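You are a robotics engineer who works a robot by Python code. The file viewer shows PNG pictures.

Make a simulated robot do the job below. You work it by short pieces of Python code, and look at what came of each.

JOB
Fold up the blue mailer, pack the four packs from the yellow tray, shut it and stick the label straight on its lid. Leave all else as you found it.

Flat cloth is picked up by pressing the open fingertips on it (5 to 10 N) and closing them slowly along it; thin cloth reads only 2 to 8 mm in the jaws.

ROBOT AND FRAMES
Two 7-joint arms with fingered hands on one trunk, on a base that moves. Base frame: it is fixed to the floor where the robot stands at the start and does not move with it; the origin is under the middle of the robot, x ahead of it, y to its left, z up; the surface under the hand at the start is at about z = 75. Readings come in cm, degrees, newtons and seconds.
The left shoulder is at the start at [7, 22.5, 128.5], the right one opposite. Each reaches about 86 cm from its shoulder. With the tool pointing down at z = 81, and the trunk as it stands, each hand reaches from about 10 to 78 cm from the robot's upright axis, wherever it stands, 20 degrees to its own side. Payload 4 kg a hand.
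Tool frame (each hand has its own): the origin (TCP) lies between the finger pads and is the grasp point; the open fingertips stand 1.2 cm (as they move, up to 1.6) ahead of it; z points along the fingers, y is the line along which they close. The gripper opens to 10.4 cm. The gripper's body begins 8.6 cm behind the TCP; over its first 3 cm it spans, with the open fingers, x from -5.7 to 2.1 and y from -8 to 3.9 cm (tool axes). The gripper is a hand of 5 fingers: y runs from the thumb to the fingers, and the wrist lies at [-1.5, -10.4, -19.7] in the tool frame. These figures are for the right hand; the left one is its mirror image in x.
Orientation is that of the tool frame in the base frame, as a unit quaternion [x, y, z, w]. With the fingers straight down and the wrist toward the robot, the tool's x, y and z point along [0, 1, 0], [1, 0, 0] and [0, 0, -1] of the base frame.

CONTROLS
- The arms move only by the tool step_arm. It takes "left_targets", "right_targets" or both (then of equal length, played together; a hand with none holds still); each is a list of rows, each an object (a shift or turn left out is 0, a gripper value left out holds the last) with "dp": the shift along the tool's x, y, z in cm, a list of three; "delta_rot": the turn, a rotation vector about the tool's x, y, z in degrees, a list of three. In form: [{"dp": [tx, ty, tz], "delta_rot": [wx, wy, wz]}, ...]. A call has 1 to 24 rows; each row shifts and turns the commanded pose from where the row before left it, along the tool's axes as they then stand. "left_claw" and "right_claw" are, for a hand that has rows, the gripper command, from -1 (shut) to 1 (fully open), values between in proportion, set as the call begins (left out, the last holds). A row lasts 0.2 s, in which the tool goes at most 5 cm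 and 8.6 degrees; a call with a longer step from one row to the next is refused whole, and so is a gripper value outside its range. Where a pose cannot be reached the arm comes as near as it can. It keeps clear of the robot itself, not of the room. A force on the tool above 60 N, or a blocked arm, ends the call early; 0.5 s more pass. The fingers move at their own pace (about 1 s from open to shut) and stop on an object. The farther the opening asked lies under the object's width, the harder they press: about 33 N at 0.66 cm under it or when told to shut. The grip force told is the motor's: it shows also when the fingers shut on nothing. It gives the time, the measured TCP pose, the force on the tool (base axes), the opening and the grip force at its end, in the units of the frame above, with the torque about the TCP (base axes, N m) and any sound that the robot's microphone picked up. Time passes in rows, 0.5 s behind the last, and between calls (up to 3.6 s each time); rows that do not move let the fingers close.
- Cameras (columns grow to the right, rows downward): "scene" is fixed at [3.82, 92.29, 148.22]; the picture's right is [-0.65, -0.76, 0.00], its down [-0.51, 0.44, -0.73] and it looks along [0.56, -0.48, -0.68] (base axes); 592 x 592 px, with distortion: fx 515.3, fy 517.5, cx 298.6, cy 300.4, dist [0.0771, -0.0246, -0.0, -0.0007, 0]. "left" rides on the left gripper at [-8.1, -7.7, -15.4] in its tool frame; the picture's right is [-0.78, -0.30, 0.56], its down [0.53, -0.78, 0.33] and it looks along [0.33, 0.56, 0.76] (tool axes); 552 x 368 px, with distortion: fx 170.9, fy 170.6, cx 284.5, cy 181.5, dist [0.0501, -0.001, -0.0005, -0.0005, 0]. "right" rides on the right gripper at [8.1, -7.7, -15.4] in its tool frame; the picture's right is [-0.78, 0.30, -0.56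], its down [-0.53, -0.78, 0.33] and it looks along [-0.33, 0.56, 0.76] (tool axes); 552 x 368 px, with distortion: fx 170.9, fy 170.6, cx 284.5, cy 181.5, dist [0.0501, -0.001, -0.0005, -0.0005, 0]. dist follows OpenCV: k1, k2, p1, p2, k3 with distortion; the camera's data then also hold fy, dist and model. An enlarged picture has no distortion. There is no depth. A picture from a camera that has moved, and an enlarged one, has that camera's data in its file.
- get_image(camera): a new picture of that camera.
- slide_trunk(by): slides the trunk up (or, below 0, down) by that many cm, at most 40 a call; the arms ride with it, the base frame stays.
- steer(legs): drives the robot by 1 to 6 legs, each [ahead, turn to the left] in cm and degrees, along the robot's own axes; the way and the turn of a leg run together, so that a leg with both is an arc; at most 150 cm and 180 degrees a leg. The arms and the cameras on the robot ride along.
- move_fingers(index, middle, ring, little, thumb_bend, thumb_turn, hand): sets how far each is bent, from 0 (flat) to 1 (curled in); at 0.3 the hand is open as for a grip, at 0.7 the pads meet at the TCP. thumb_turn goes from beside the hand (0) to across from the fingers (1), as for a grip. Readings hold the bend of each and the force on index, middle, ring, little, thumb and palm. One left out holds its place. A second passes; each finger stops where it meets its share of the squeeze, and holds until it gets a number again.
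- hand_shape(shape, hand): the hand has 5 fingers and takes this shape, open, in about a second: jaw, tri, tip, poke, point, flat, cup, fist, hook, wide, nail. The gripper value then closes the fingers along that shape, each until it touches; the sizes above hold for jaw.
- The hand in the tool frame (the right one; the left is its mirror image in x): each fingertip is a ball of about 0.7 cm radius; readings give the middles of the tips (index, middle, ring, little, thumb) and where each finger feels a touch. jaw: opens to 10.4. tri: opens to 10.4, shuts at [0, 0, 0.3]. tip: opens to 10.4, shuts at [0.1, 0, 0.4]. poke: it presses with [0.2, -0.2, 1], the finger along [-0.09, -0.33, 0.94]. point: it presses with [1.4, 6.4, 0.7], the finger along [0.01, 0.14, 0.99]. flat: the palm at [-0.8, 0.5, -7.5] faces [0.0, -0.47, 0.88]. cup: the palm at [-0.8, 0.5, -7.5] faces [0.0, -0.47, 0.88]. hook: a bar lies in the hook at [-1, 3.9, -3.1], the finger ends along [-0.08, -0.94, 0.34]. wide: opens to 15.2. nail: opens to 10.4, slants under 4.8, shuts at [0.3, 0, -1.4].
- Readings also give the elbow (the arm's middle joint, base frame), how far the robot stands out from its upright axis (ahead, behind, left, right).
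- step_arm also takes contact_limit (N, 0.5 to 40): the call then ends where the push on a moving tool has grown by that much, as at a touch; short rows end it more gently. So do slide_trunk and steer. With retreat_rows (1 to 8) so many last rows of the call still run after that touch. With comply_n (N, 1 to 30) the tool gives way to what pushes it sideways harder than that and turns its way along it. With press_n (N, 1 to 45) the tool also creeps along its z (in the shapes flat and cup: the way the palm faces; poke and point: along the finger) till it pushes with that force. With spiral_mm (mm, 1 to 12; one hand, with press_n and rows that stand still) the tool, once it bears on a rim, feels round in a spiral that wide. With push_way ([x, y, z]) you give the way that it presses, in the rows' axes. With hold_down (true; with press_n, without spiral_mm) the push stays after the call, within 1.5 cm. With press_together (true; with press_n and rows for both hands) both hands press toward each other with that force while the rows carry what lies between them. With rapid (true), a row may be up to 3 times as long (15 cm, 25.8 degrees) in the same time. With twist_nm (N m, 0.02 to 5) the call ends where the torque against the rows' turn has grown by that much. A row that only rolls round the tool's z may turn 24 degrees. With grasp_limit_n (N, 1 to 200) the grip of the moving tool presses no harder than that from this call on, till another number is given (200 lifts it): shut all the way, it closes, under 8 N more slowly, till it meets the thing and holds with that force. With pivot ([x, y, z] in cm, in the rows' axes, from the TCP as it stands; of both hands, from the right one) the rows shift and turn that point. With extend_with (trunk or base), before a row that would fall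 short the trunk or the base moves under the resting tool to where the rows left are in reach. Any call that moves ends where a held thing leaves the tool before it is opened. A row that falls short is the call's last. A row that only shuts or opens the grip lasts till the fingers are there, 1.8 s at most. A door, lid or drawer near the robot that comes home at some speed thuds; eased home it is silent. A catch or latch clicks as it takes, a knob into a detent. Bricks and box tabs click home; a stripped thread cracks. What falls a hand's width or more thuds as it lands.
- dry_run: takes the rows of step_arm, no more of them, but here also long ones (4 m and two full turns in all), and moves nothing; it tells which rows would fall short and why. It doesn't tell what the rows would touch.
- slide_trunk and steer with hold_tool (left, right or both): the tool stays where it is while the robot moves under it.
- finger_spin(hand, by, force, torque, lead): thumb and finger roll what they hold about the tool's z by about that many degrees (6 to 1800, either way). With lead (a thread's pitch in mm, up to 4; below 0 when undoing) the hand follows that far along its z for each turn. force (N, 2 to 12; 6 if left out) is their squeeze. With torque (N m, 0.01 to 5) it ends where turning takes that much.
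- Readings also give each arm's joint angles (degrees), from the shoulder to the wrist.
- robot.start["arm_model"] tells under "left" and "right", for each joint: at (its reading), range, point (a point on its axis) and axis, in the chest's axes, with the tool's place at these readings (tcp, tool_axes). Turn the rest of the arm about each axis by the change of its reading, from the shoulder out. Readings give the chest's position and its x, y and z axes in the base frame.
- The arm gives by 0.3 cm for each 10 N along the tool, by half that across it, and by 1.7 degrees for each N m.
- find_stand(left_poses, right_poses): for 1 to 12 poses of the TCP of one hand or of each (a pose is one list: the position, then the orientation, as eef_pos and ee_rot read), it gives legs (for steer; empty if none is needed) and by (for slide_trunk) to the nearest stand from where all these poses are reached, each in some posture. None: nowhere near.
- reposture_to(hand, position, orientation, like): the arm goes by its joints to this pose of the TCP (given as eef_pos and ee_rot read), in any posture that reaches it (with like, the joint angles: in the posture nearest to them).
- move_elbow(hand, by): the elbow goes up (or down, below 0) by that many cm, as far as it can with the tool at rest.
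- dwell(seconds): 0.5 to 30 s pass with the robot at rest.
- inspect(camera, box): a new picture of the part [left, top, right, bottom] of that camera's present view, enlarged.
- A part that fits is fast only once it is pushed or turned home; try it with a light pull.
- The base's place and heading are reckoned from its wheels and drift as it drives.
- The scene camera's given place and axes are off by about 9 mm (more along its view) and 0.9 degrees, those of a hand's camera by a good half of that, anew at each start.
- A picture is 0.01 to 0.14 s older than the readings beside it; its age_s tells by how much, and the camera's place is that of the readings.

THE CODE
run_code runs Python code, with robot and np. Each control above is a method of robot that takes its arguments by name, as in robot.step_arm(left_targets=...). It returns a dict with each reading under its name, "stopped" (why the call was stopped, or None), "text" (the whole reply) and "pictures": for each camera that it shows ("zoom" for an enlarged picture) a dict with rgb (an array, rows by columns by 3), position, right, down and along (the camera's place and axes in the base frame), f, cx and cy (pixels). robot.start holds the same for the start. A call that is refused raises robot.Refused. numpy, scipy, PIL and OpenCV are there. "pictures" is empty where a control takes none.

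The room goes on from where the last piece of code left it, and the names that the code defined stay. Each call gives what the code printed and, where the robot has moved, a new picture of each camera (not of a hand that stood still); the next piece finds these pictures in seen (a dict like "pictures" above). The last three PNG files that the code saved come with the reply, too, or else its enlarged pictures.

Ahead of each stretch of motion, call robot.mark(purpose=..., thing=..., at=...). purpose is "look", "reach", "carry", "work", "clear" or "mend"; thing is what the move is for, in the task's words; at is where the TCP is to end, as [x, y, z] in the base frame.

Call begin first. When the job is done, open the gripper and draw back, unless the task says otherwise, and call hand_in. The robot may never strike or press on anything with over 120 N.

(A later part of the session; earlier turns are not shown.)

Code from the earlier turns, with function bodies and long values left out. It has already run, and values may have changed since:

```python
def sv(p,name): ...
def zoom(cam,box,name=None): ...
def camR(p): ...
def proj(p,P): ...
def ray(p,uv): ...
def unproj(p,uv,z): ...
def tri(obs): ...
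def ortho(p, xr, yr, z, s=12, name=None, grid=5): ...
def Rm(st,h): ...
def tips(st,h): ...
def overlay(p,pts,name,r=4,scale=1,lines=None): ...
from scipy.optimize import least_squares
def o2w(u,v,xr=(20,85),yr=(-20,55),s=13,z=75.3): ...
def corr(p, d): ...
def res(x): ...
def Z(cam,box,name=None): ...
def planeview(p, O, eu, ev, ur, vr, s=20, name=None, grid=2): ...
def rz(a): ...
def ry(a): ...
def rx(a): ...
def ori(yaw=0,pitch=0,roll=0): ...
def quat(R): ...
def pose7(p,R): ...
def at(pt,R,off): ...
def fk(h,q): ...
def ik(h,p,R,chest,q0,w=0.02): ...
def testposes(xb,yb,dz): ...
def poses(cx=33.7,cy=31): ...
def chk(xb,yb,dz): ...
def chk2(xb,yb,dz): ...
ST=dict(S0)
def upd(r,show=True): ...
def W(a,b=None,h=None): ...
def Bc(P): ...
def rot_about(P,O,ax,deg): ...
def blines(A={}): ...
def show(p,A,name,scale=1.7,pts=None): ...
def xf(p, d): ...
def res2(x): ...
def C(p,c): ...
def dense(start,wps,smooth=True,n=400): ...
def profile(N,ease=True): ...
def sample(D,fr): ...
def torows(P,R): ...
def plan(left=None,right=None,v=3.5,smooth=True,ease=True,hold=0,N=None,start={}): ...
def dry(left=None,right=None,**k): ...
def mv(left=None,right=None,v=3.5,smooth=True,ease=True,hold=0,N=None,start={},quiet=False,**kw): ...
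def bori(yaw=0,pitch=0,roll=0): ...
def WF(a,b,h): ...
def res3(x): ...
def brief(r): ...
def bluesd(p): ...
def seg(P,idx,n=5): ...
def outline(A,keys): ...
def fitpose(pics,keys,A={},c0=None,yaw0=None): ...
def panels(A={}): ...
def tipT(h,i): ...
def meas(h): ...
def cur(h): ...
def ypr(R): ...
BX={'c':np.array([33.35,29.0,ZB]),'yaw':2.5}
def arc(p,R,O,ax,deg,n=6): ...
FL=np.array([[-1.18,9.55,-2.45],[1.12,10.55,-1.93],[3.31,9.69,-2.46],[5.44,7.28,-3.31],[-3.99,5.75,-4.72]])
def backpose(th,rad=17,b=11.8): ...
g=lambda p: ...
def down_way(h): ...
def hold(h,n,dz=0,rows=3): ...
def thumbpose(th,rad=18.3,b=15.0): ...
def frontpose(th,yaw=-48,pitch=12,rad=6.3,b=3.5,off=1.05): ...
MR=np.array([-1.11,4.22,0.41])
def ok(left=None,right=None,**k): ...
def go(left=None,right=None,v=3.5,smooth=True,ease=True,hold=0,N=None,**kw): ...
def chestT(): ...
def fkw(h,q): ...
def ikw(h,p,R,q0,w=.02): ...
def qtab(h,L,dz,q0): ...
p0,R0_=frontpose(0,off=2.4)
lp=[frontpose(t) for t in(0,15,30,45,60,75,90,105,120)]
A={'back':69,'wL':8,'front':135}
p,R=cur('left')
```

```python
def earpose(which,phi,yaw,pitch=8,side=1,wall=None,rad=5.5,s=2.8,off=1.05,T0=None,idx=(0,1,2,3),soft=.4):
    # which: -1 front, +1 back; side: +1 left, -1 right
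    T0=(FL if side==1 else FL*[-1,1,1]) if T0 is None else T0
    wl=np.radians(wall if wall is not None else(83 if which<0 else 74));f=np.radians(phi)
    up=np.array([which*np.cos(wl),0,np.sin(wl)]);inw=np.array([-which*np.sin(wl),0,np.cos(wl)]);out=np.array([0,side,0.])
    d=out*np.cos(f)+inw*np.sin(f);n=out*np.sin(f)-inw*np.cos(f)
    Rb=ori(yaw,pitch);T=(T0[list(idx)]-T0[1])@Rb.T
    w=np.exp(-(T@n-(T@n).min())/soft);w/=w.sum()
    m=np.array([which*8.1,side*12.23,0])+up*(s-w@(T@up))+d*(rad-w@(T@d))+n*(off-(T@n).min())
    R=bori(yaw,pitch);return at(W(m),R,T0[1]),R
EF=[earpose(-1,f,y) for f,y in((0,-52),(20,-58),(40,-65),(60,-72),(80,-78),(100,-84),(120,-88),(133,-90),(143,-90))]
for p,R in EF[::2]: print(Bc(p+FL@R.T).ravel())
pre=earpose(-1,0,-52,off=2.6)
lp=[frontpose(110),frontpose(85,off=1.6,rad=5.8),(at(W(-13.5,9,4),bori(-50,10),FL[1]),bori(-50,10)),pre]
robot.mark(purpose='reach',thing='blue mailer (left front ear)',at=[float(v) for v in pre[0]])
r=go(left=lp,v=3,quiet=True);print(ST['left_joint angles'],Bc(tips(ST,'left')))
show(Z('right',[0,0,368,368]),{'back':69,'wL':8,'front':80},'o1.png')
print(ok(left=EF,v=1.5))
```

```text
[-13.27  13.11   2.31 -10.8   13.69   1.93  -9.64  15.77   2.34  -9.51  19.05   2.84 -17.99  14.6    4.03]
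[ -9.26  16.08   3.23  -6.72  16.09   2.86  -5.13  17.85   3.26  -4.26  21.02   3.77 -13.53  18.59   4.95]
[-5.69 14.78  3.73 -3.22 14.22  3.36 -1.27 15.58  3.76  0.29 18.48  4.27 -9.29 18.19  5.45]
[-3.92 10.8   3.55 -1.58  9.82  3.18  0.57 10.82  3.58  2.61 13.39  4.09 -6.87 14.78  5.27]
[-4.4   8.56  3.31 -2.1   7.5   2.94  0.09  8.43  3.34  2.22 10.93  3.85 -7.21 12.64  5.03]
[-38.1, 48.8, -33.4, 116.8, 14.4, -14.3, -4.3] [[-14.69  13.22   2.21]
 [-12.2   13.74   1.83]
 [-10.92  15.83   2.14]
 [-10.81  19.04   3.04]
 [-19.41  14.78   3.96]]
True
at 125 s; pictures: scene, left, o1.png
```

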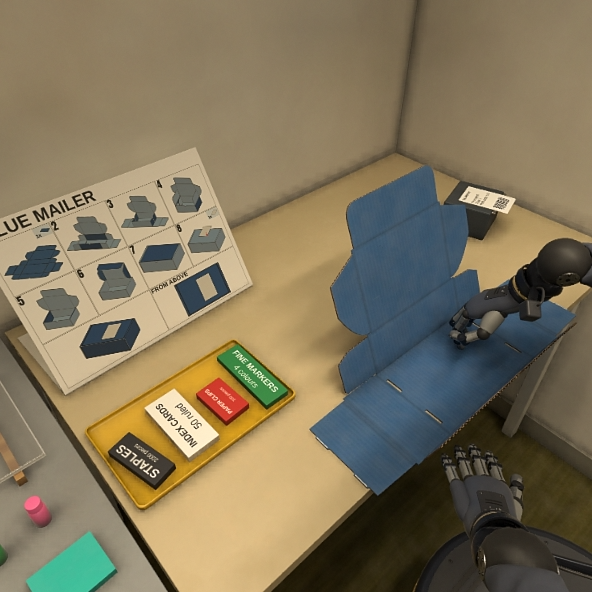

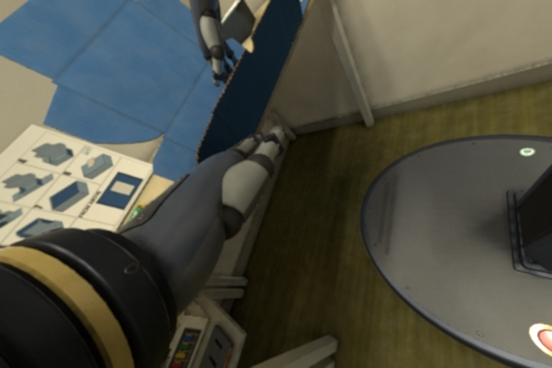

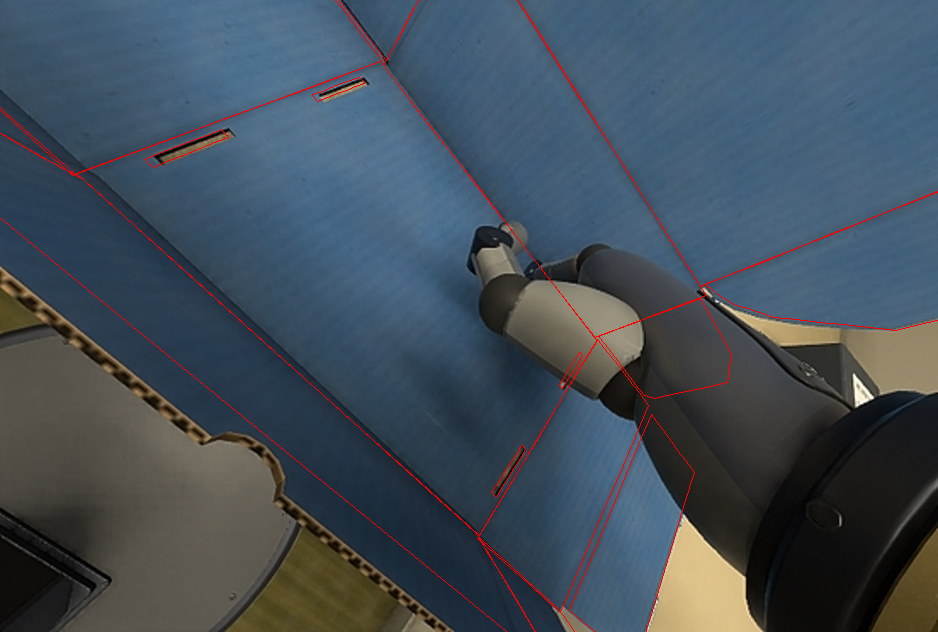

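```python
EF=[earpose(-1,f,y,wall=w) for f,y,w in((0,-52,78),(20,-58,80),(40,-65,80),(60,-72,78),(80,-78,76),(100,-84,74),(120,-88,72),(133,-90,70),(142,-90,70))]
robot.mark(purpose='work',thing='blue mailer (fold the left front ear in)',at=[float(v) for v in EF[-1][0]])
r=go(left=EF,v=1.6,hold=2);print(ST['left_joint angles'],Bc(tips(ST,'left')))
A={'back':69,'wL':8,'front':70,'efL':135}
show(Z('right',[0,0,368,368]),A,'o1.png');show(Z('left',[200,20,500,320]),A,'o2.png')
```

```text
* left_mean force [0.3, 0.35, 0.3]
  * left_touch [[-1.67, 10.36, -2.34], None, None, None, None]
  * right_mean force [0.5, -1.96, 22.81]
  * right_still pressing with 24
  * right_touch [[0.9, 4.28, 1.07], [-0.78, 4.03, 1.23], None, None, None]
l p [28.61, 46.69, 75.67] F [-0.7, 0.4, 0.4] M [-0.06, 0.0, 0.05] w 9.6 ff [0.5, 0.0, 0.0, 0.1, 0.1, 0.0] el [26.92, 76.22, 119.95]
r p [31.91, 23.1, 77.18] F [0.7, -2.2, 23.5] M [0.29, -0.82, -0.08] w 4.76 ff [16.1, 7.0, 0.0, 0.0, 0.0, 0.0] el [4.44, -1.86, 98.29]
[74.3, 38.9, -142.9, 99.4, 45.2, 10.5, 5.5] [[-5.12  8.75  4.13]
 [-2.89  7.71  3.83]
 [-0.54  8.55  4.09]
 [ 1.49 11.04  4.99]
 [-7.95 12.86  5.83]]
at 130 s; pictures: scene, left, o1.png, o2.png
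```

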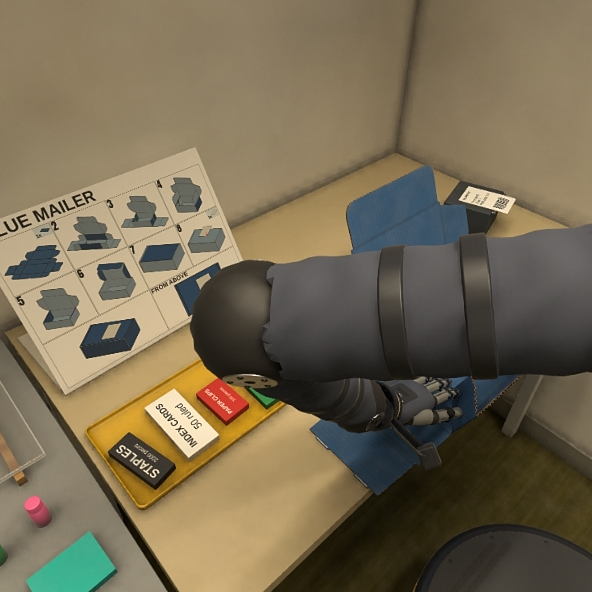

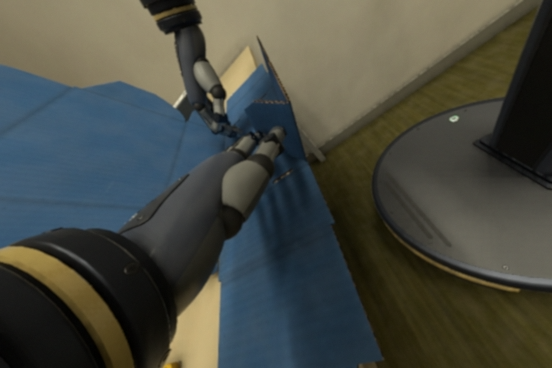

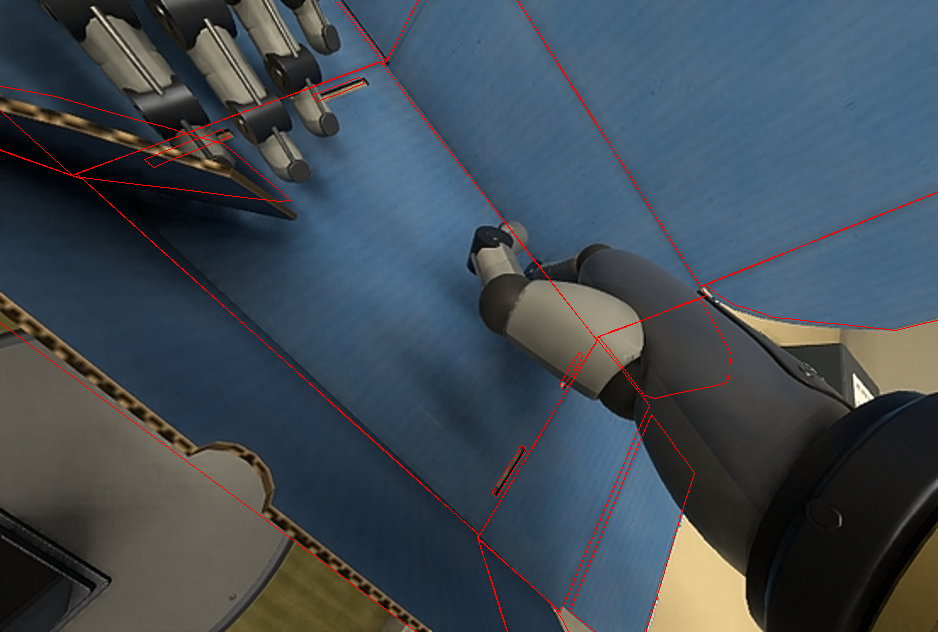

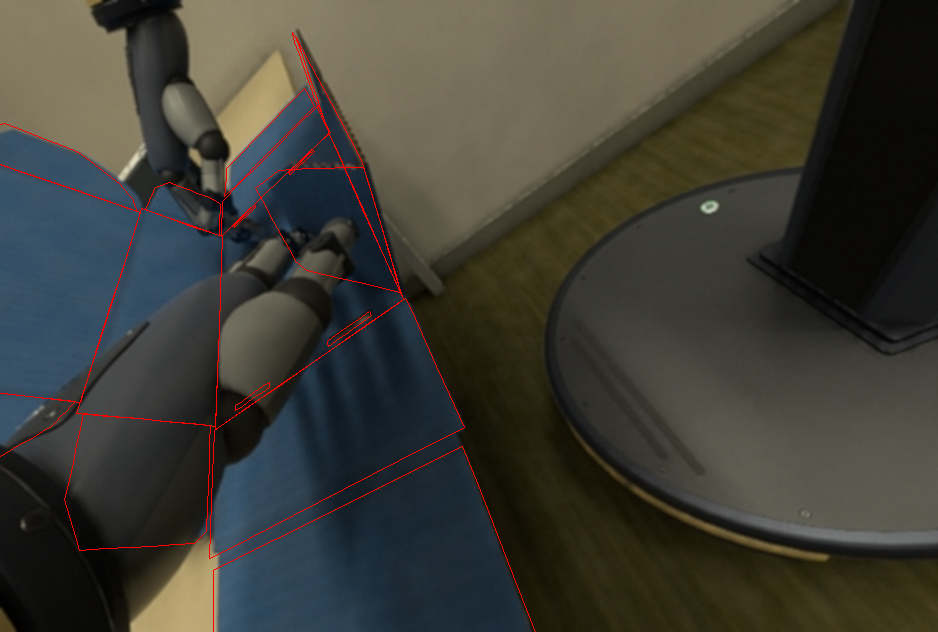

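```python
robot.mark(purpose='mend',thing='left elbow (swung up near its limit)',at=ST['left_eef_pos'])
r=upd(robot.move_elbow(hand='left',by=-20),False);print(ST['left_joint angles'],ST['left_elbow'],Bc(tips(ST,'left'))[0])
```

```text
[47.4, 51.6, -102.4, 99.8, -74.2, 19.8, 107.4] [17.5, 80.68, 113.41] [-5.15  8.55  4.69]
at 132 s; pictures: scene
```

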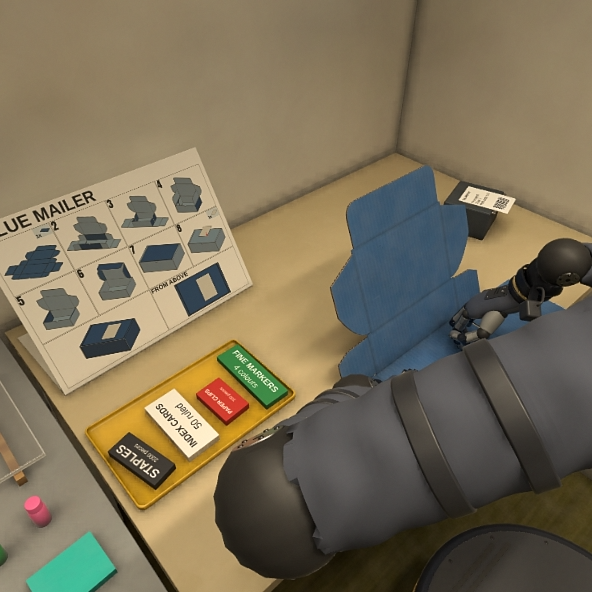

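```python
Rm_=bori(-88,0)
lp=[(at(W(-1,12,4.3),bori(-90,6),FL[1]),bori(-90,6)),(at(W(1.5,18.5,4),Rm_,FL[1]),Rm_)]
robot.mark(purpose='reach',thing='blue mailer (left back ear)',at=[float(v) for v in earpose(1,0,-90,0,off=2.2)[0]])
r=go(left=lp,v=2.5,hold=2,quiet=True);print(ST['left_joint angles'],ST['left_elbow'])
A={'back':69,'wL':8,'front':72,'efL':80}
show(Z('right',[0,0,368,368]),A,'o1.png');show(Z('left',[200,20,500,320]),A,'o2.png')
```

```text
[51.0, 61.2, -98.5, 96.1, -69.4, 31.4, 101.0] [15.1, 83.9, 117.13]
at 134 s; pictures: scene, left, o1.png, o2.png
```

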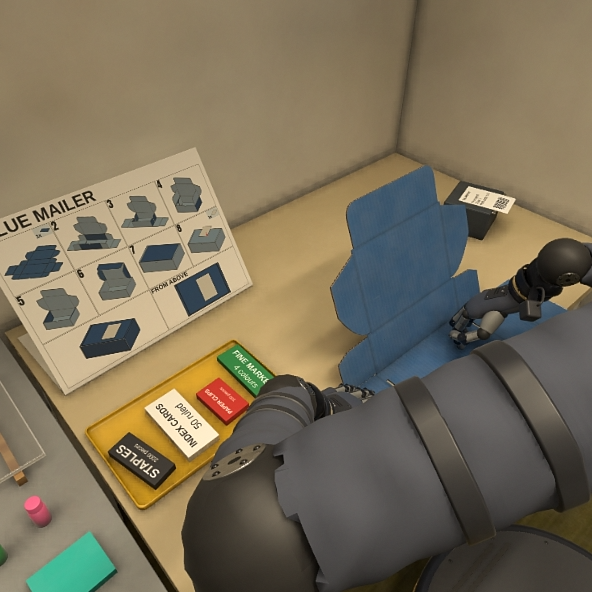

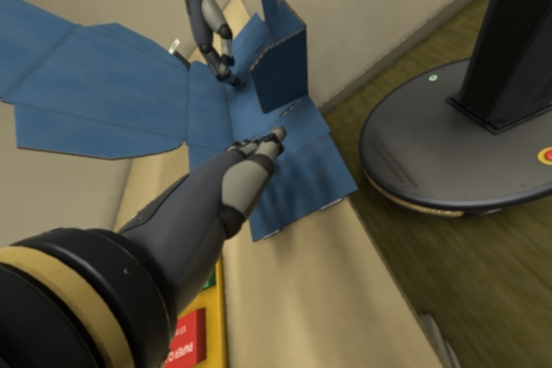

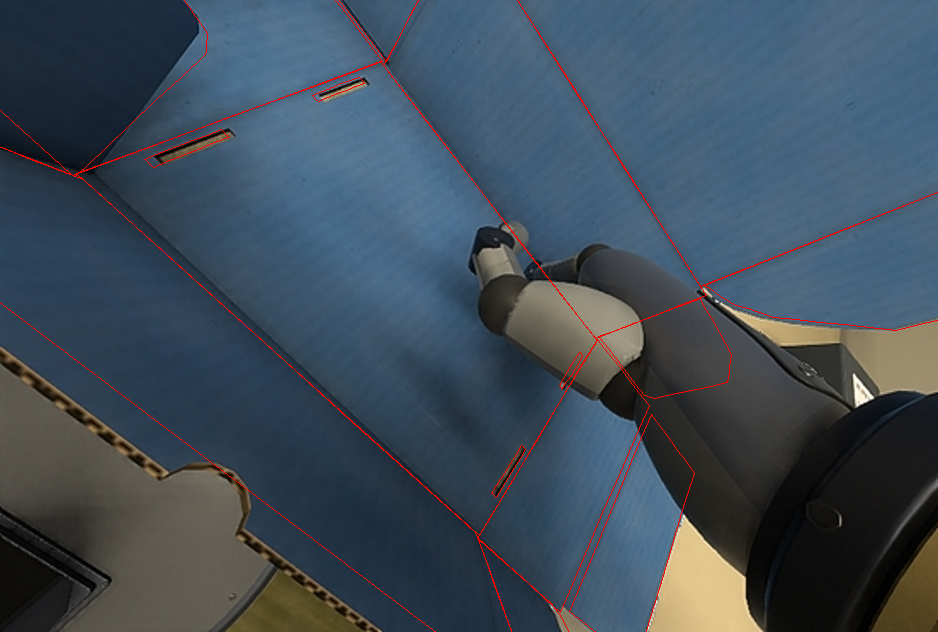

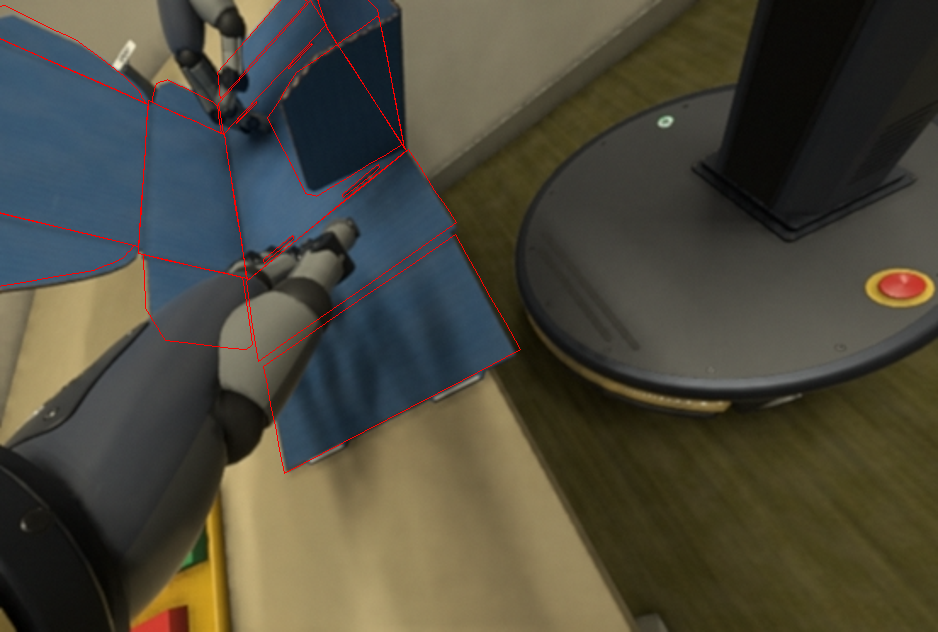

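```python
EB=[earpose(1,f,y,2,wall=w,rad=5.3) for f,y,w in((0,-90,72),(20,-90,76),(40,-90,77),(60,-91,76),(80,-93,74),(100,-95,72),(120,-97,70),(135,-98,68),(147,-98,67))]
for p,R in EB[::2]: print(Bc(p+FL@R.T).ravel())
pre=earpose(1,0,-90,2,wall=69,off=2.0,rad=5.6);print(Bc(pre[0]+FL@pre[1].T).ravel())
Rm_=bori(-89,1)
lp=[(at(W(4.5,22.3,3.6),Rm_,FL[1]),Rm_),(at(W(10.5,22.8,3.3),Rm_,FL[1]),Rm_),(at(W(14,20.5,3.1),Rm_,FL[1]),Rm_),pre]
print(ok(left=lp+EB,v=2.6))
```

```text
[ 9.96 17.53  2.34 12.26 16.52  1.85 14.45 17.39  2.35 16.58 19.83  3.12  7.15 21.41  4.47]
[ 6.12 17.06  3.33  8.42 16.04  2.84 10.61 16.92  3.34 12.74 19.36  4.11  3.31 20.94  5.46]
[ 2.   15.28  4.47  4.24 14.14  3.98  6.47 14.91  4.48  8.73 17.23  5.25 -0.61 19.3   6.6 ]
[ 0.04 11.29  4.44  2.2  10.    3.96  4.48 10.6   4.46  6.89 12.76  5.22 -2.27 15.48  6.58]
[-0.65  7.57  3.5   1.49  6.25  3.01  3.78  6.81  3.51  6.23  8.93  4.28 -2.89 11.81  5.63]
[10.97 17.83  1.9  13.27 16.82  1.41 15.46 17.69  1.91 17.59 20.13  2.68  8.16 21.71  4.03]
True
at 134 s; pictures: scene
```

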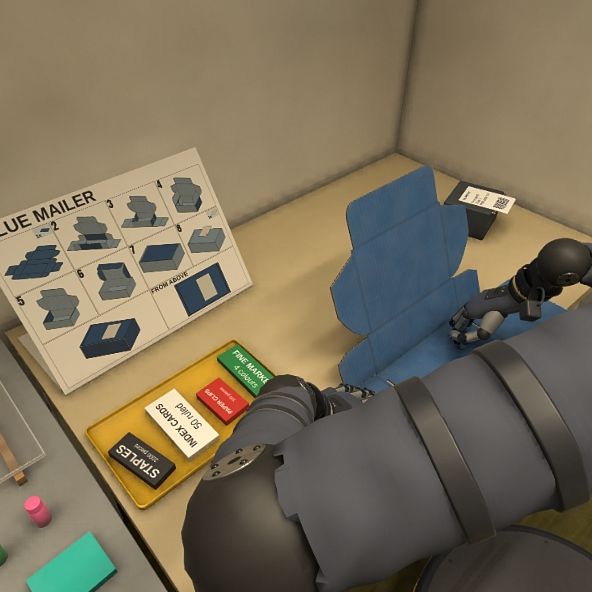

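```python
EB=[earpose(1,f,y,2,wall=w,rad=q) for f,y,w,q in((0,-90,72,5.4),(20,-90,76,5.4),(40,-90,77,5.3),(60,-91,76,5.2),(80,-93,74,5),(100,-95,72,4.8),(120,-97,70,4.7),(135,-98,68,4.7),(146,-98,67,4.7))]
r=go(left=lp+[earpose(1,0,-90,2,wall=69,off=1.6,rad=5.5)],v=3,quiet=True)
robot.mark(purpose='work',thing='blue mailer (fold the left back ear in)',at=[float(v) for v in EB[-1][0]])
r=go(left=EB,v=1.6,hold=2);print(ST['left_joint angles'],Bc(tips(ST,'left')))
A={'back':67,'wL':8,'front':68,'efL':90,'ebL':143}
show(Z('right',[0,0,368,368]),A,'o1.png');show(Z('left',[150,0,450,300]),A,'o2.png')
```

```text
* left_mean force [-0.01, 0.83, 0.51]
  * left_touch [None, None, None, [5.99, 8.23, -3.5], None]
  * right_mean force [1.15, -1.91, 22.97]
  * right_still pressing with 24
  * right_touch [[0.9, 4.23, 1.08], [-0.79, 4.01, 1.28], None, None, None]
l p [34.82, 46.53, 75.92] F [-0.9, 0.5, 0.3] M [-0.04, -0.02, -0.03] w 9.62 ff [0.0, 0.0, 0.2, 0.3, 0.2, 0.1] el [21.73, 77.48, 113.21]
r p [31.9, 23.11, 77.18] F [1.0, -2.0, 23.5] M [0.31, -0.8, -0.04] w 4.77 ff [15.9, 7.0, 0.0, 0.1, 0.0, 0.0] el [4.52, -2.11, 98.04]
[53.8, 43.5, -100.8, 89.4, -74.0, 33.3, 105.9] [[-0.33  8.16  3.43]
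 [ 1.68  6.97  3.  ]
 [ 4.2   7.38  3.34]
 [ 6.56  9.44  4.5 ]
 [-2.46 12.7   5.48]]
at 141 s; pictures: scene, left, o1.png, o2.png
```

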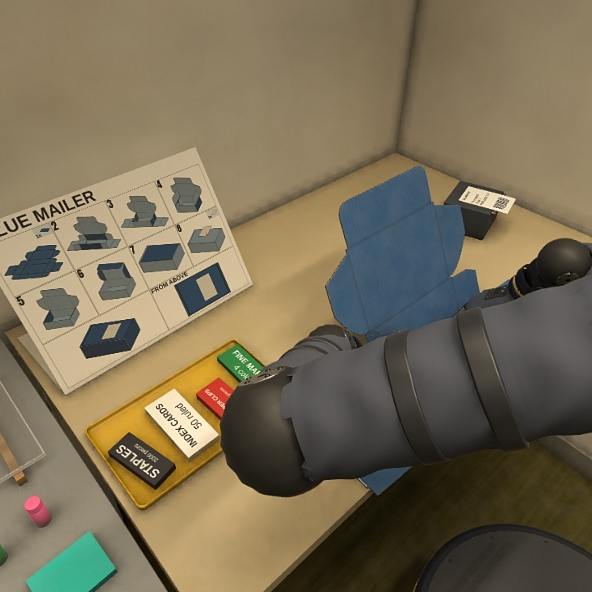

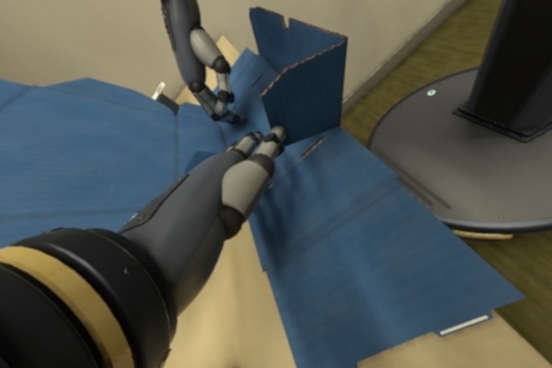

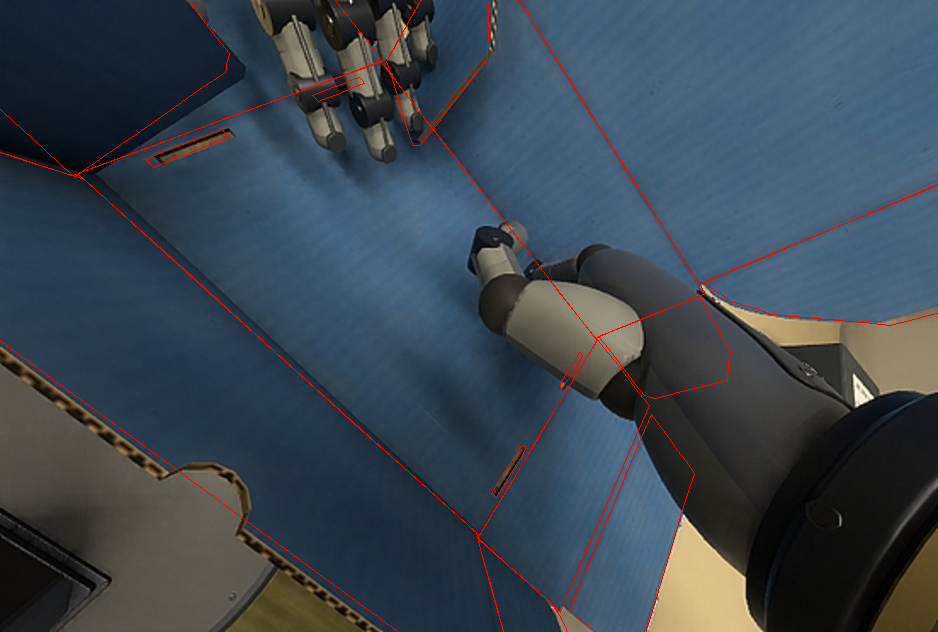

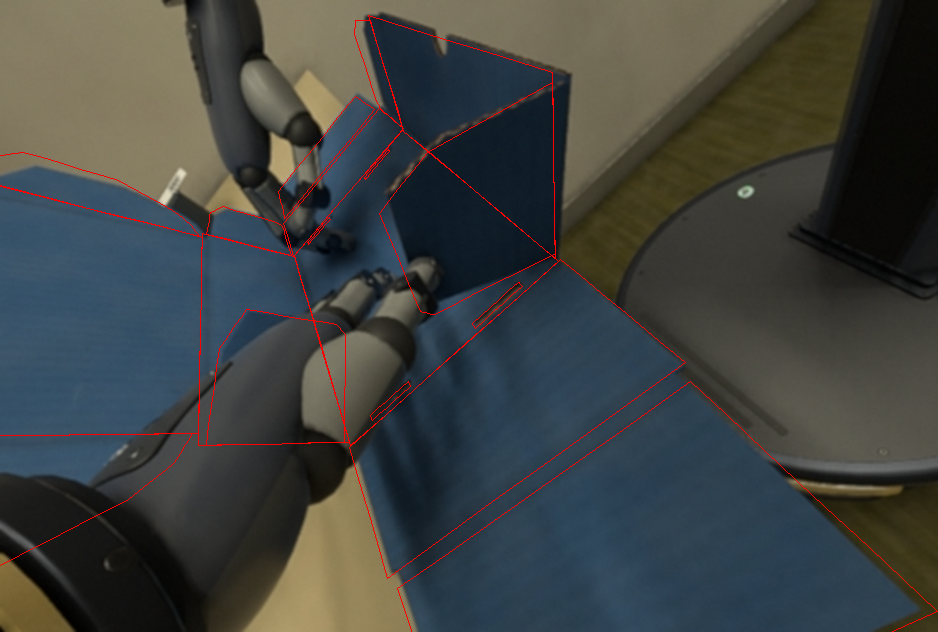

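```python
Rm_=bori(-88,2)
lp=[(at(W(2.2,12,4.2),bori(-96,2),FL[1]),bori(-96,2)),(at(W(0,19,5.5),bori(-88,2),FL[1]),bori(-88,2)),(at(W(-4,23,6.5),bori(-80,2),FL[1]),bori(-80,2))]
robot.mark(purpose='reach',thing='blue mailer (left side wall)',at=[float(v) for v in lp[-1][0]])
r=go(left=lp,v=3,hold=2,quiet=True);print(ST['left_joint angles'],ST['left_elbow'])
A={'back':68,'wL':8,'front':67,'efL':80,'ebL':80}
show(Z('right',[0,0,368,368]),A,'o1.png');show(Z('left',[150,0,450,300]),A,'o2.png')
for y,pt_ in((-30,12),(-50,10),(-65,8)):
    Rq=bori(y,pt_)
    for q0 in([-20,20,-10,110,30,-40,-10],):
        print(y,ikw('left',at(W(-8,17,-2),Rq,FL[1]),Rq,q0),ikw('left',at(W(-4,13.6,6),Rq,FL[1]),Rq,q0)[0])
for pt_,g in((30,(-1,13.6,14.5)),(30,(-1,5.9,9.8)),(10,(-1,5.1,6))):
    Rq=bori(-90,pt_);print(ikw('left',at(W(*g),Rq,[1.1,7.2,-.1]),Rq,[10,30,-30,110,60,-70,-50]))
```

```text
[43.0, 76.2, -97.3, 108.4, -64.3, 22.1, 95.5] [7.72, 87.27, 121.27]
-30 (array([-45.64,  22.92, -17.55, 104.7 ,  21.19,  -6.3 , -19.64]), np.float64(0.0009716724042773837), array([-18.72,  67.27, 105.77])) [-46.87  15.96 -14.1  121.75  15.05 -24.94 -18.79]
-50 (array([-27.8 ,  49.38, -38.87, 103.82,  31.75,  -4.6 , -15.56]), np.float64(0.0022101070923309083), array([ -7.61,  79.55, 108.  ])) [-33.28  42.16 -22.9  120.2   37.05 -26.51 -24.14]
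-65 (array([-32.67,  32.17, -10.2 , 101.31,  74.75, -41.78, -81.47]), np.float64(0.0038674023789379555), array([-11.83,  72.46, 103.83])) [-25.24  44.71 -20.61 116.39  62.37 -38.84 -50.86]
(array([ -6.68,  30.24,  -7.02, 101.13,  95.42, -78.52, -85.43]), np.float64(0.0012915241942533697), array([ 0.37, 71.97, 99.91]))
(array([ -3.62,  23.39, -17.84,  95.44,  88.52, -70.14, -87.31]), np.float64(0.0013873274914063954), array([ 1.81, 68.14, 98.  ]))
(array([  3.1 ,  29.05, -32.05, 103.52,  67.39, -65.11, -64.37]), np.float64(0.0005118453621995148), array([ 5.04, 70.8 , 99.36]))
at 143 s; pictures: scene, left, o1.png, o2.png
```

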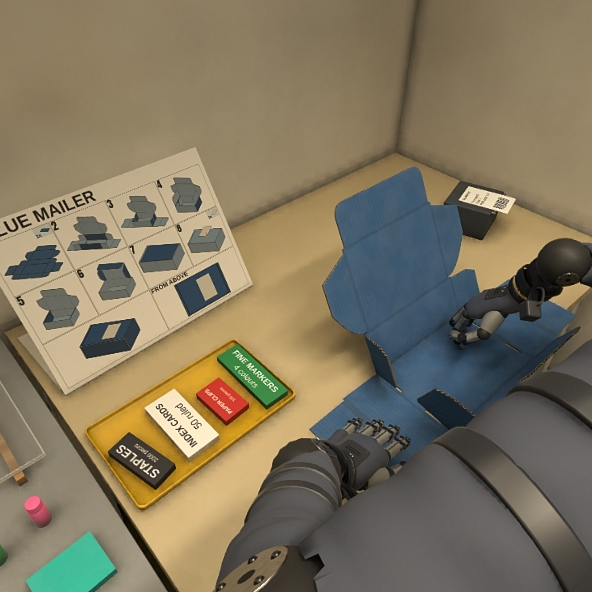

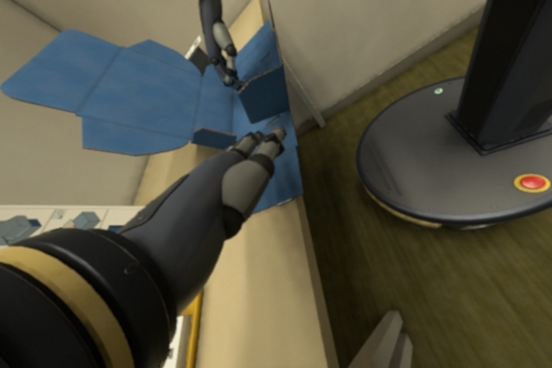

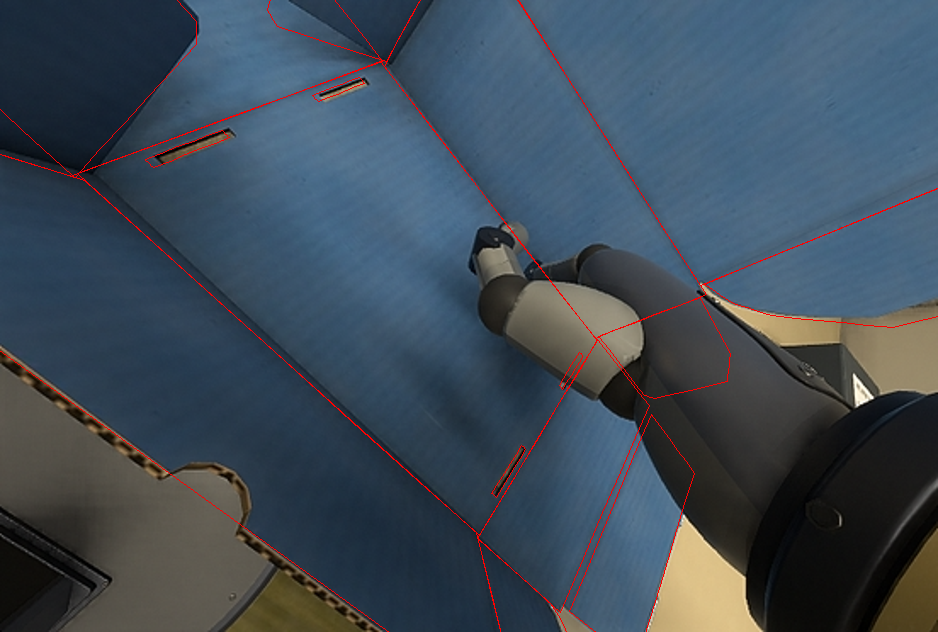

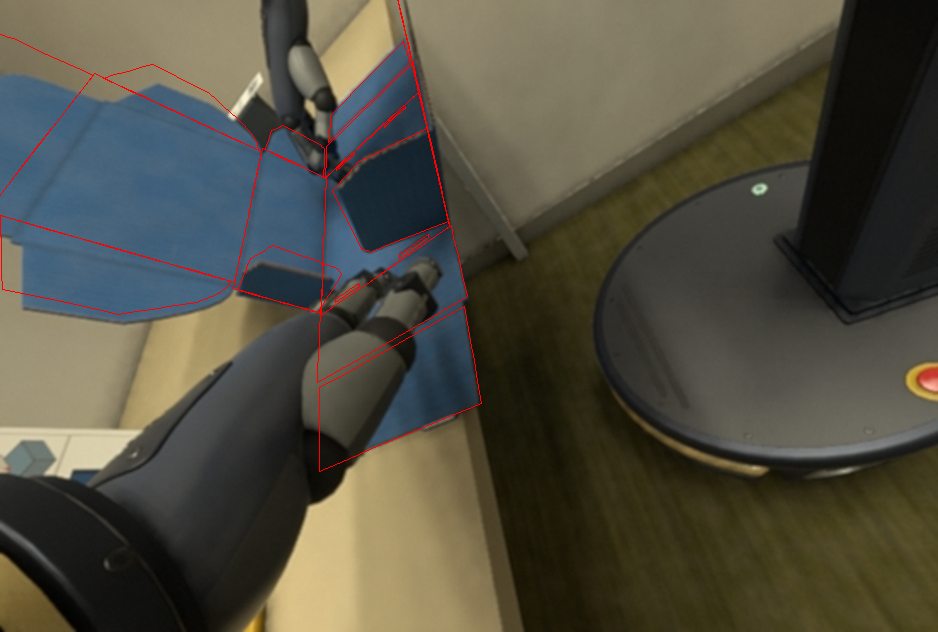

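```python
def fitA(obs,keys,A0,sc=1.7,pose=False):
    global BX
    B0=dict(BX)
    def f(x):
        global BX
        A=dict(A0);A.update(zip(keys,x))
        if pose: BX={'c':B0['c']+[x[-3],x[-2],0],'yaw':B0['yaw']+x[-1]}
        D=panels(A)
        return np.concatenate([proj(p,W(D[k][i]))[0]-((np.array(uv)+.5)/sc-.5) for p,uv,k,i in obs])
    s=least_squares(f,[A0.get(k,0) for k in keys]+([0,0,0] if pose else []));f(s.x)
    print(dict(zip(keys,np.round(s.x,1))),'res',np.round(s.fun,1),BX if pose else '');A=dict(A0);A.update(zip(keys,s.x));return A
ps=Z('scene',[310,290,490,470]);show(ps,{'back':65,'wL':8,'front':67,'efL':78,'ebL':70},'o1.png')
FJ=np.array([[-.6,7.1,-.15],[1.1,7.2,-.1],[2.9,7.2,-.5],[4.5,6.5,-2.2],[0,-1.5,.35]])
Rq=bori(-65,38);pq=at(W(-13,17,5),Rq,FJ[1])
q1,e,el=ikw('left',pq,Rq,[-25,30,-10,100,100,-50,-95]);print(q1,e,el)
q0=np.array(ST['left_joint angles'])
for t in np.linspace(0,1,11):
    p,R,pts=fkw('left',q0+(q1-q0)*t);T=Bc(p+FL@R.T);print(round(t,1),T[1],T[3],T[4],'cam',Bc(p+R@[-8.1,-7.7,-15.4]),'el',pts[3])
```

```text
[ -40.49   21.92    1.76   95.66  113.58  -60.01 -121.47] 0.0009536164831220269 [-16.5   67.42 103.99]
0.0 [-4.09 23.08  6.61] [-0.42 27.11  7.87] [-9.99 27.01  9.2 ] cam [-16.49  39.91  19.36] el [  7.72  87.36 121.25]
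0.1 [ 0.66 18.09  9.36] [ 3.94 22.41 10.73] [-5.69 22.07 10.19] cam [-14.29  35.92  16.97] el [  8.58  86.32 118.15]
0.2 [ 5.27 15.45 10.7 ] [ 7.88 20.14 12.28] [-1.48 18.8  10.3 ] cam [-12.28  32.02  14.81] el [  8.58  84.99 114.86]
0.3 [ 8.87 14.82  9.94] [10.74 19.76 11.78] [ 1.8  17.31  9.08] cam [-10.89  28.97  12.94] el [  7.67  83.41 111.57]
0.4 [10.42 15.36  7.04] [11.8  20.36  9.15] [ 3.1  17.12  6.47] cam [-10.65  27.08  11.31] el [  5.9   81.61 108.51]
0.5 [ 9.14 15.95  2.87] [10.5  20.89  5.12] [ 1.73 17.34  3.19] cam [-11.87  26.27  10.06] el [  3.32  79.61 105.88]
0.6 [ 5.12 15.64 -0.89] [ 6.89 20.54  1.13] [-2.14 17.16  0.54] cam [-14.38  26.32   9.38] el [  0.06  77.43 103.84]
0.7 [-0.46 14.28 -2.48] [ 1.87 19.18 -1.15] [-7.35 16.44 -0.28] cam [-17.7   27.14   9.22] el [ -3.74  75.11 102.55]
0.8 [-5.84 12.81 -1.01] [-3.12 17.68 -0.64] [-12.43  15.8    1.12] cam [-21.5   28.66   9.14] el [ -7.89  72.65 102.11]
0.9 [-9.77 12.82  3.1 ] [-7.   17.65  2.6 ] [-16.42  16.23   4.14] cam [-25.72  30.53   8.71] el [-12.22  70.08 102.58]
1.0 [-12.34  15.64   8.5 ] [-9.88 20.57  7.58] [-19.3   18.46   7.75] cam [-30.28  32.29   7.88] el [-16.5   67.42 103.99]
at 143 s; pictures: o1.png
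```

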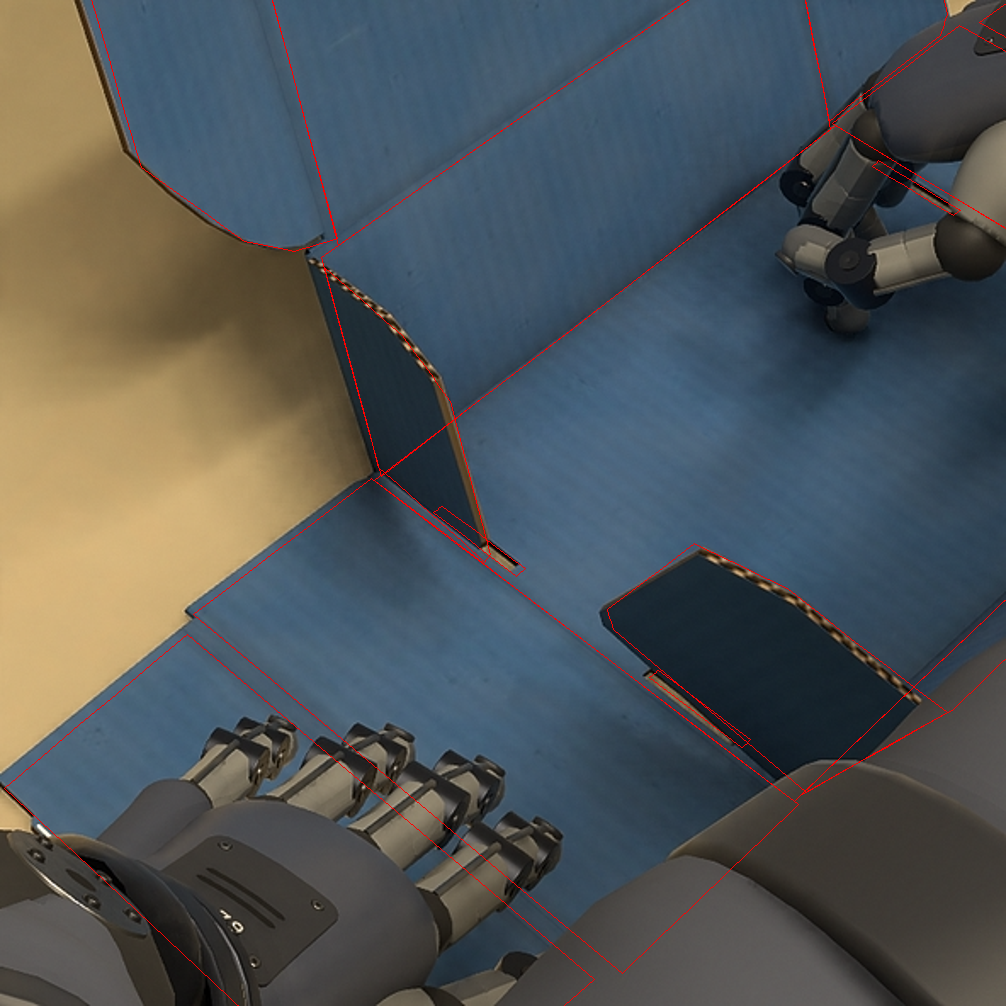

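```python
def simq(h,q1,T0,n=9,cam=True):
    q0=np.array(ST[h+'_joint angles']);s=-1 if h=='left' else 1
    for t in np.linspace(0,1,n):
        p,R,pts=fkw(h,q0+(q1-q0)*t);T=Bc(p+T0@R.T);print(round(t,2),T[1],T[3],T[4],'cam',Bc(p+R@[s*8.1,-7.7,-15.4]),'el',pts[3])
pq=at(W(-14,19,4),Rq,FJ[1])
q1,e,el=ikw('left',pq,Rq,[-30,35,-15,100,-66,50,65]);print(q1,e,el);simq('left',q1,FL)
```

```text
[-40.65  29.39  -3.61  91.97 -55.42  56.76  51.11] 0.0006381937502243296 [-15.52  71.16 105.39]
0.0 [-4.09 23.08  6.61] [-0.42 27.11  7.87] [-9.99 27.01  9.2 ] cam [-16.49  39.91  19.36] el [  7.72  87.36 121.25]
0.12 [-5.31 18.37  6.76] [-1.25 22.1   7.7 ] [-10.77  23.11   8.9 ] cam [-15.94  37.5   17.74] el [  8.37  86.22 117.74]
0.25 [-6.49 14.17  7.44] [-2.2  17.71  8.03] [-11.65  19.45   8.97] cam [-15.94  35.03  16.09] el [  7.82  84.75 114.03]
0.38 [-7.43 10.93  8.44] [-3.06 14.42  8.67] [-12.48  16.47   9.27] cam [-16.48  32.87  14.47] el [  6.05  83.   110.48]
0.5 [-8.03  9.04  9.43] [-3.74 12.62  9.31] [-13.21  14.53   9.58] cam [-17.59  31.32  12.85] el [  3.14  81.   107.44]
0.62 [-8.46  8.74 10.01] [-4.4  12.55  9.55] [-13.96  13.89   9.59] cam [-19.39  30.62  11.19] el [ -0.74  78.79 105.19]
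0.75 [-9.11 10.14  9.87] [-5.42 14.28  9.14] [-15.07  14.7    9.1 ] cam [-22.08  30.9    9.51] el [ -5.35  76.39 104.  ]
0.88 [-10.53  13.18   8.95] [-7.39 17.72  8.05] [-17.01  16.94   8.07] cam [-25.96  32.17   7.95] el [-10.39  73.84 104.04]
1.0 [-13.34  17.64   7.5 ] [-10.88  22.57   6.58] [-20.3   20.46   6.75] cam [-31.28  34.29   6.88] el [-15.52  71.16 105.39]
at 143 s; pictures: none, as the robot has not moved
```

```python
robot.mark(purpose='mend',thing='left elbow (too high for the side wall)',at=ST['left_eef_pos'])
r=upd(robot.move_elbow(hand='left',by=-17),False);print(ST['left_joint angles'],ST['left_elbow'],r['text'].split('\n')[0])
upd(robot.hand_shape(shape='jaw',hand='left'),False)
upd(robot.move_fingers(index=.2,middle=.2,ring=.2,little=.2,thumb_bend=.65,thumb_turn=1,hand='left'),False)
print(ST['left_fingertips'],ST['left_bend'],Bc(tips(ST,'left')))
```

```text
[-22.8, 38.4, 2.5, 108.3, -105.2, 72.2, 101.8] [-6.37, 75.6, 103.74] clock: 145.8
[[-0.84, 7.3, -0.4], [1.08, 7.61, 0.06], [2.9, 7.43, -0.51], [4.53, 6.28, -2.32], [0.02, -1.46, 0.29]] [0.2, 0.2, 0.2, 0.21, 0.66, 1.0] [[-6.59 25.82  4.84]
 [-4.65 25.84  4.39]
 [-2.89 26.36  4.95]
 [-1.5  27.84  6.72]
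 [-7.3  34.56  3.84]]
at 148 s; pictures: scene, left
```

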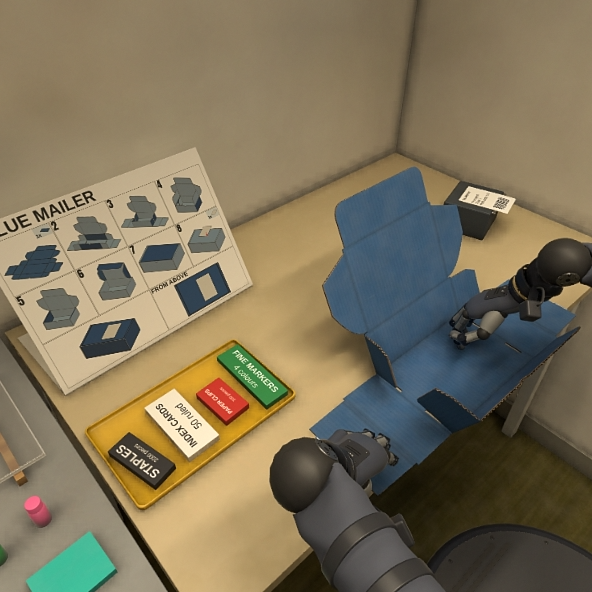

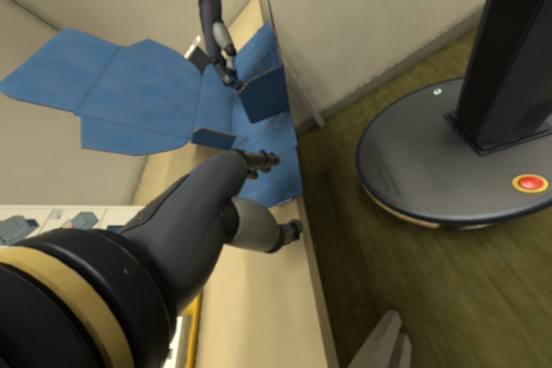

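```python
FJ=np.array(ST['left_fingertips'])
def sidepose(th,rad,a_l,yaw,pitch,side=1,off=1.1,T0=None):
    T0=FJ*[side,1,1] if T0 is None else T0
    t=np.radians(th);d=np.array([0,side*np.cos(t),np.sin(t)]);n=np.array([0,side*np.sin(t),-np.cos(t)])
    T=(T0[:4]-T0[1])@ori(yaw*side,pitch).T
    w=np.exp(-(T@n-(T@n).min())/.4);w/=w.sum()
    m=np.array([a_l-T[3,0],side*12.53,0])+d*(rad-w@(T@d))+n*(off-(T@n).min())
    R=bori(yaw*side,pitch);return at(W(m),R,T0[1]),R
Rq=bori(-65,38)
under=(at(W(-7.1,17.5,-3.5),Rq,FJ[3]),Rq)
lp=[(at(W(-8.5,25,5.5),bori(-72,12),FJ[3]),bori(-72,12)),(at(W(-11.5,20.5,1.5),bori(-66,30),FJ[3]),bori(-66,30)),(at(W(-10.8,18.3,-3.3),Rq,FJ[3]),Rq),under]
for p,R in lp: print(Bc(p+FJ@R.T).ravel())
Rh=bori(5,-22);tr=tips(ST,'right')[1]
rp=[(at(tr+[0,0,2],bori(13,-15),MR),bori(13,-15)),(at(W(-2.6,-7,5),Rh,MR),Rh)]
robot.mark(purpose='reach',thing='blue mailer (floor and front wall; under the left side wall)',at=[float(v) for v in under[0]])
r=go(left=lp,right=rp,v=3.2);print(ST['left_joint angles'])
upd(robot.move_fingers(index=.25,middle=.25,ring=.25,little=.25,thumb_bend=.05,thumb_turn=1,hand='right'),False)
upd(robot.dwell(seconds=1.0),False)
print(ST['right_fingertips'],ST['right_bend'],Bc(tips(ST,'right')),Bc(tips(ST,'left')))
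```

```text
[-13.18  22.01   3.83 -11.23  22.23   3.45  -9.59  23.07   3.97  -8.5   25.     5.5  -14.96  30.29   1.34]
[-15.66  16.63   0.35 -13.7   16.96   0.1  -12.22  18.1    0.51 -11.5   20.5    1.5  -17.82  23.6   -4.63]
[-14.83  14.23  -4.19 -12.86  14.56  -4.36 -11.42  15.78  -4.02 -10.8   18.3   -3.3  -16.79  20.47 -10.12]
[-11.13  13.43  -4.39  -9.16  13.76  -4.56  -7.72  14.98  -4.22  -7.1   17.5   -3.5  -13.09  19.67 -10.32]
l p [19.78, 47.17, 66.2] F [0.8, -0.5, -0.6] M [0.0, 0.02, 0.01] w 7.22 ff [0.0, 0.0, 0.0, 0.1, 0.0, 0.1] el [-9.14, 62.14, 98.28]
r p [27.31, 22.62, 82.29] F [-0.6, -0.7, -0.1] M [-0.03, -0.01, 0.0] w 4.78 ff [0.0, 0.0, 0.1, 0.0, 0.0, 0.0] el [4.22, -0.43, 97.31]
[-23.8, 11.9, 1.2, 69.2, -72.7, 66.4, 48.5]
[[0.69, 6.57, 0.07], [-1.06, 6.74, 0.22], [-2.76, 6.73, -0.21], [-4.51, 6.11, -2.17], [0.17, -7.78, -0.56]] [0.26, 0.25, 0.25, 0.24, 0.02, 0.96] [[ -0.37  -4.91   4.35]
 [ -0.13  -6.64   4.14]
 [  0.17  -8.33   4.53]
 [  0.52 -10.06   6.57]
 [-13.24  -6.54  10.54]] [[-11.19  13.38  -4.32]
 [ -9.23  13.71  -4.49]
 [ -7.79  14.93  -4.15]
 [ -7.16  17.44  -3.42]
 [-13.15  19.64 -10.23]]
at 154 s; pictures: scene, right, left
```

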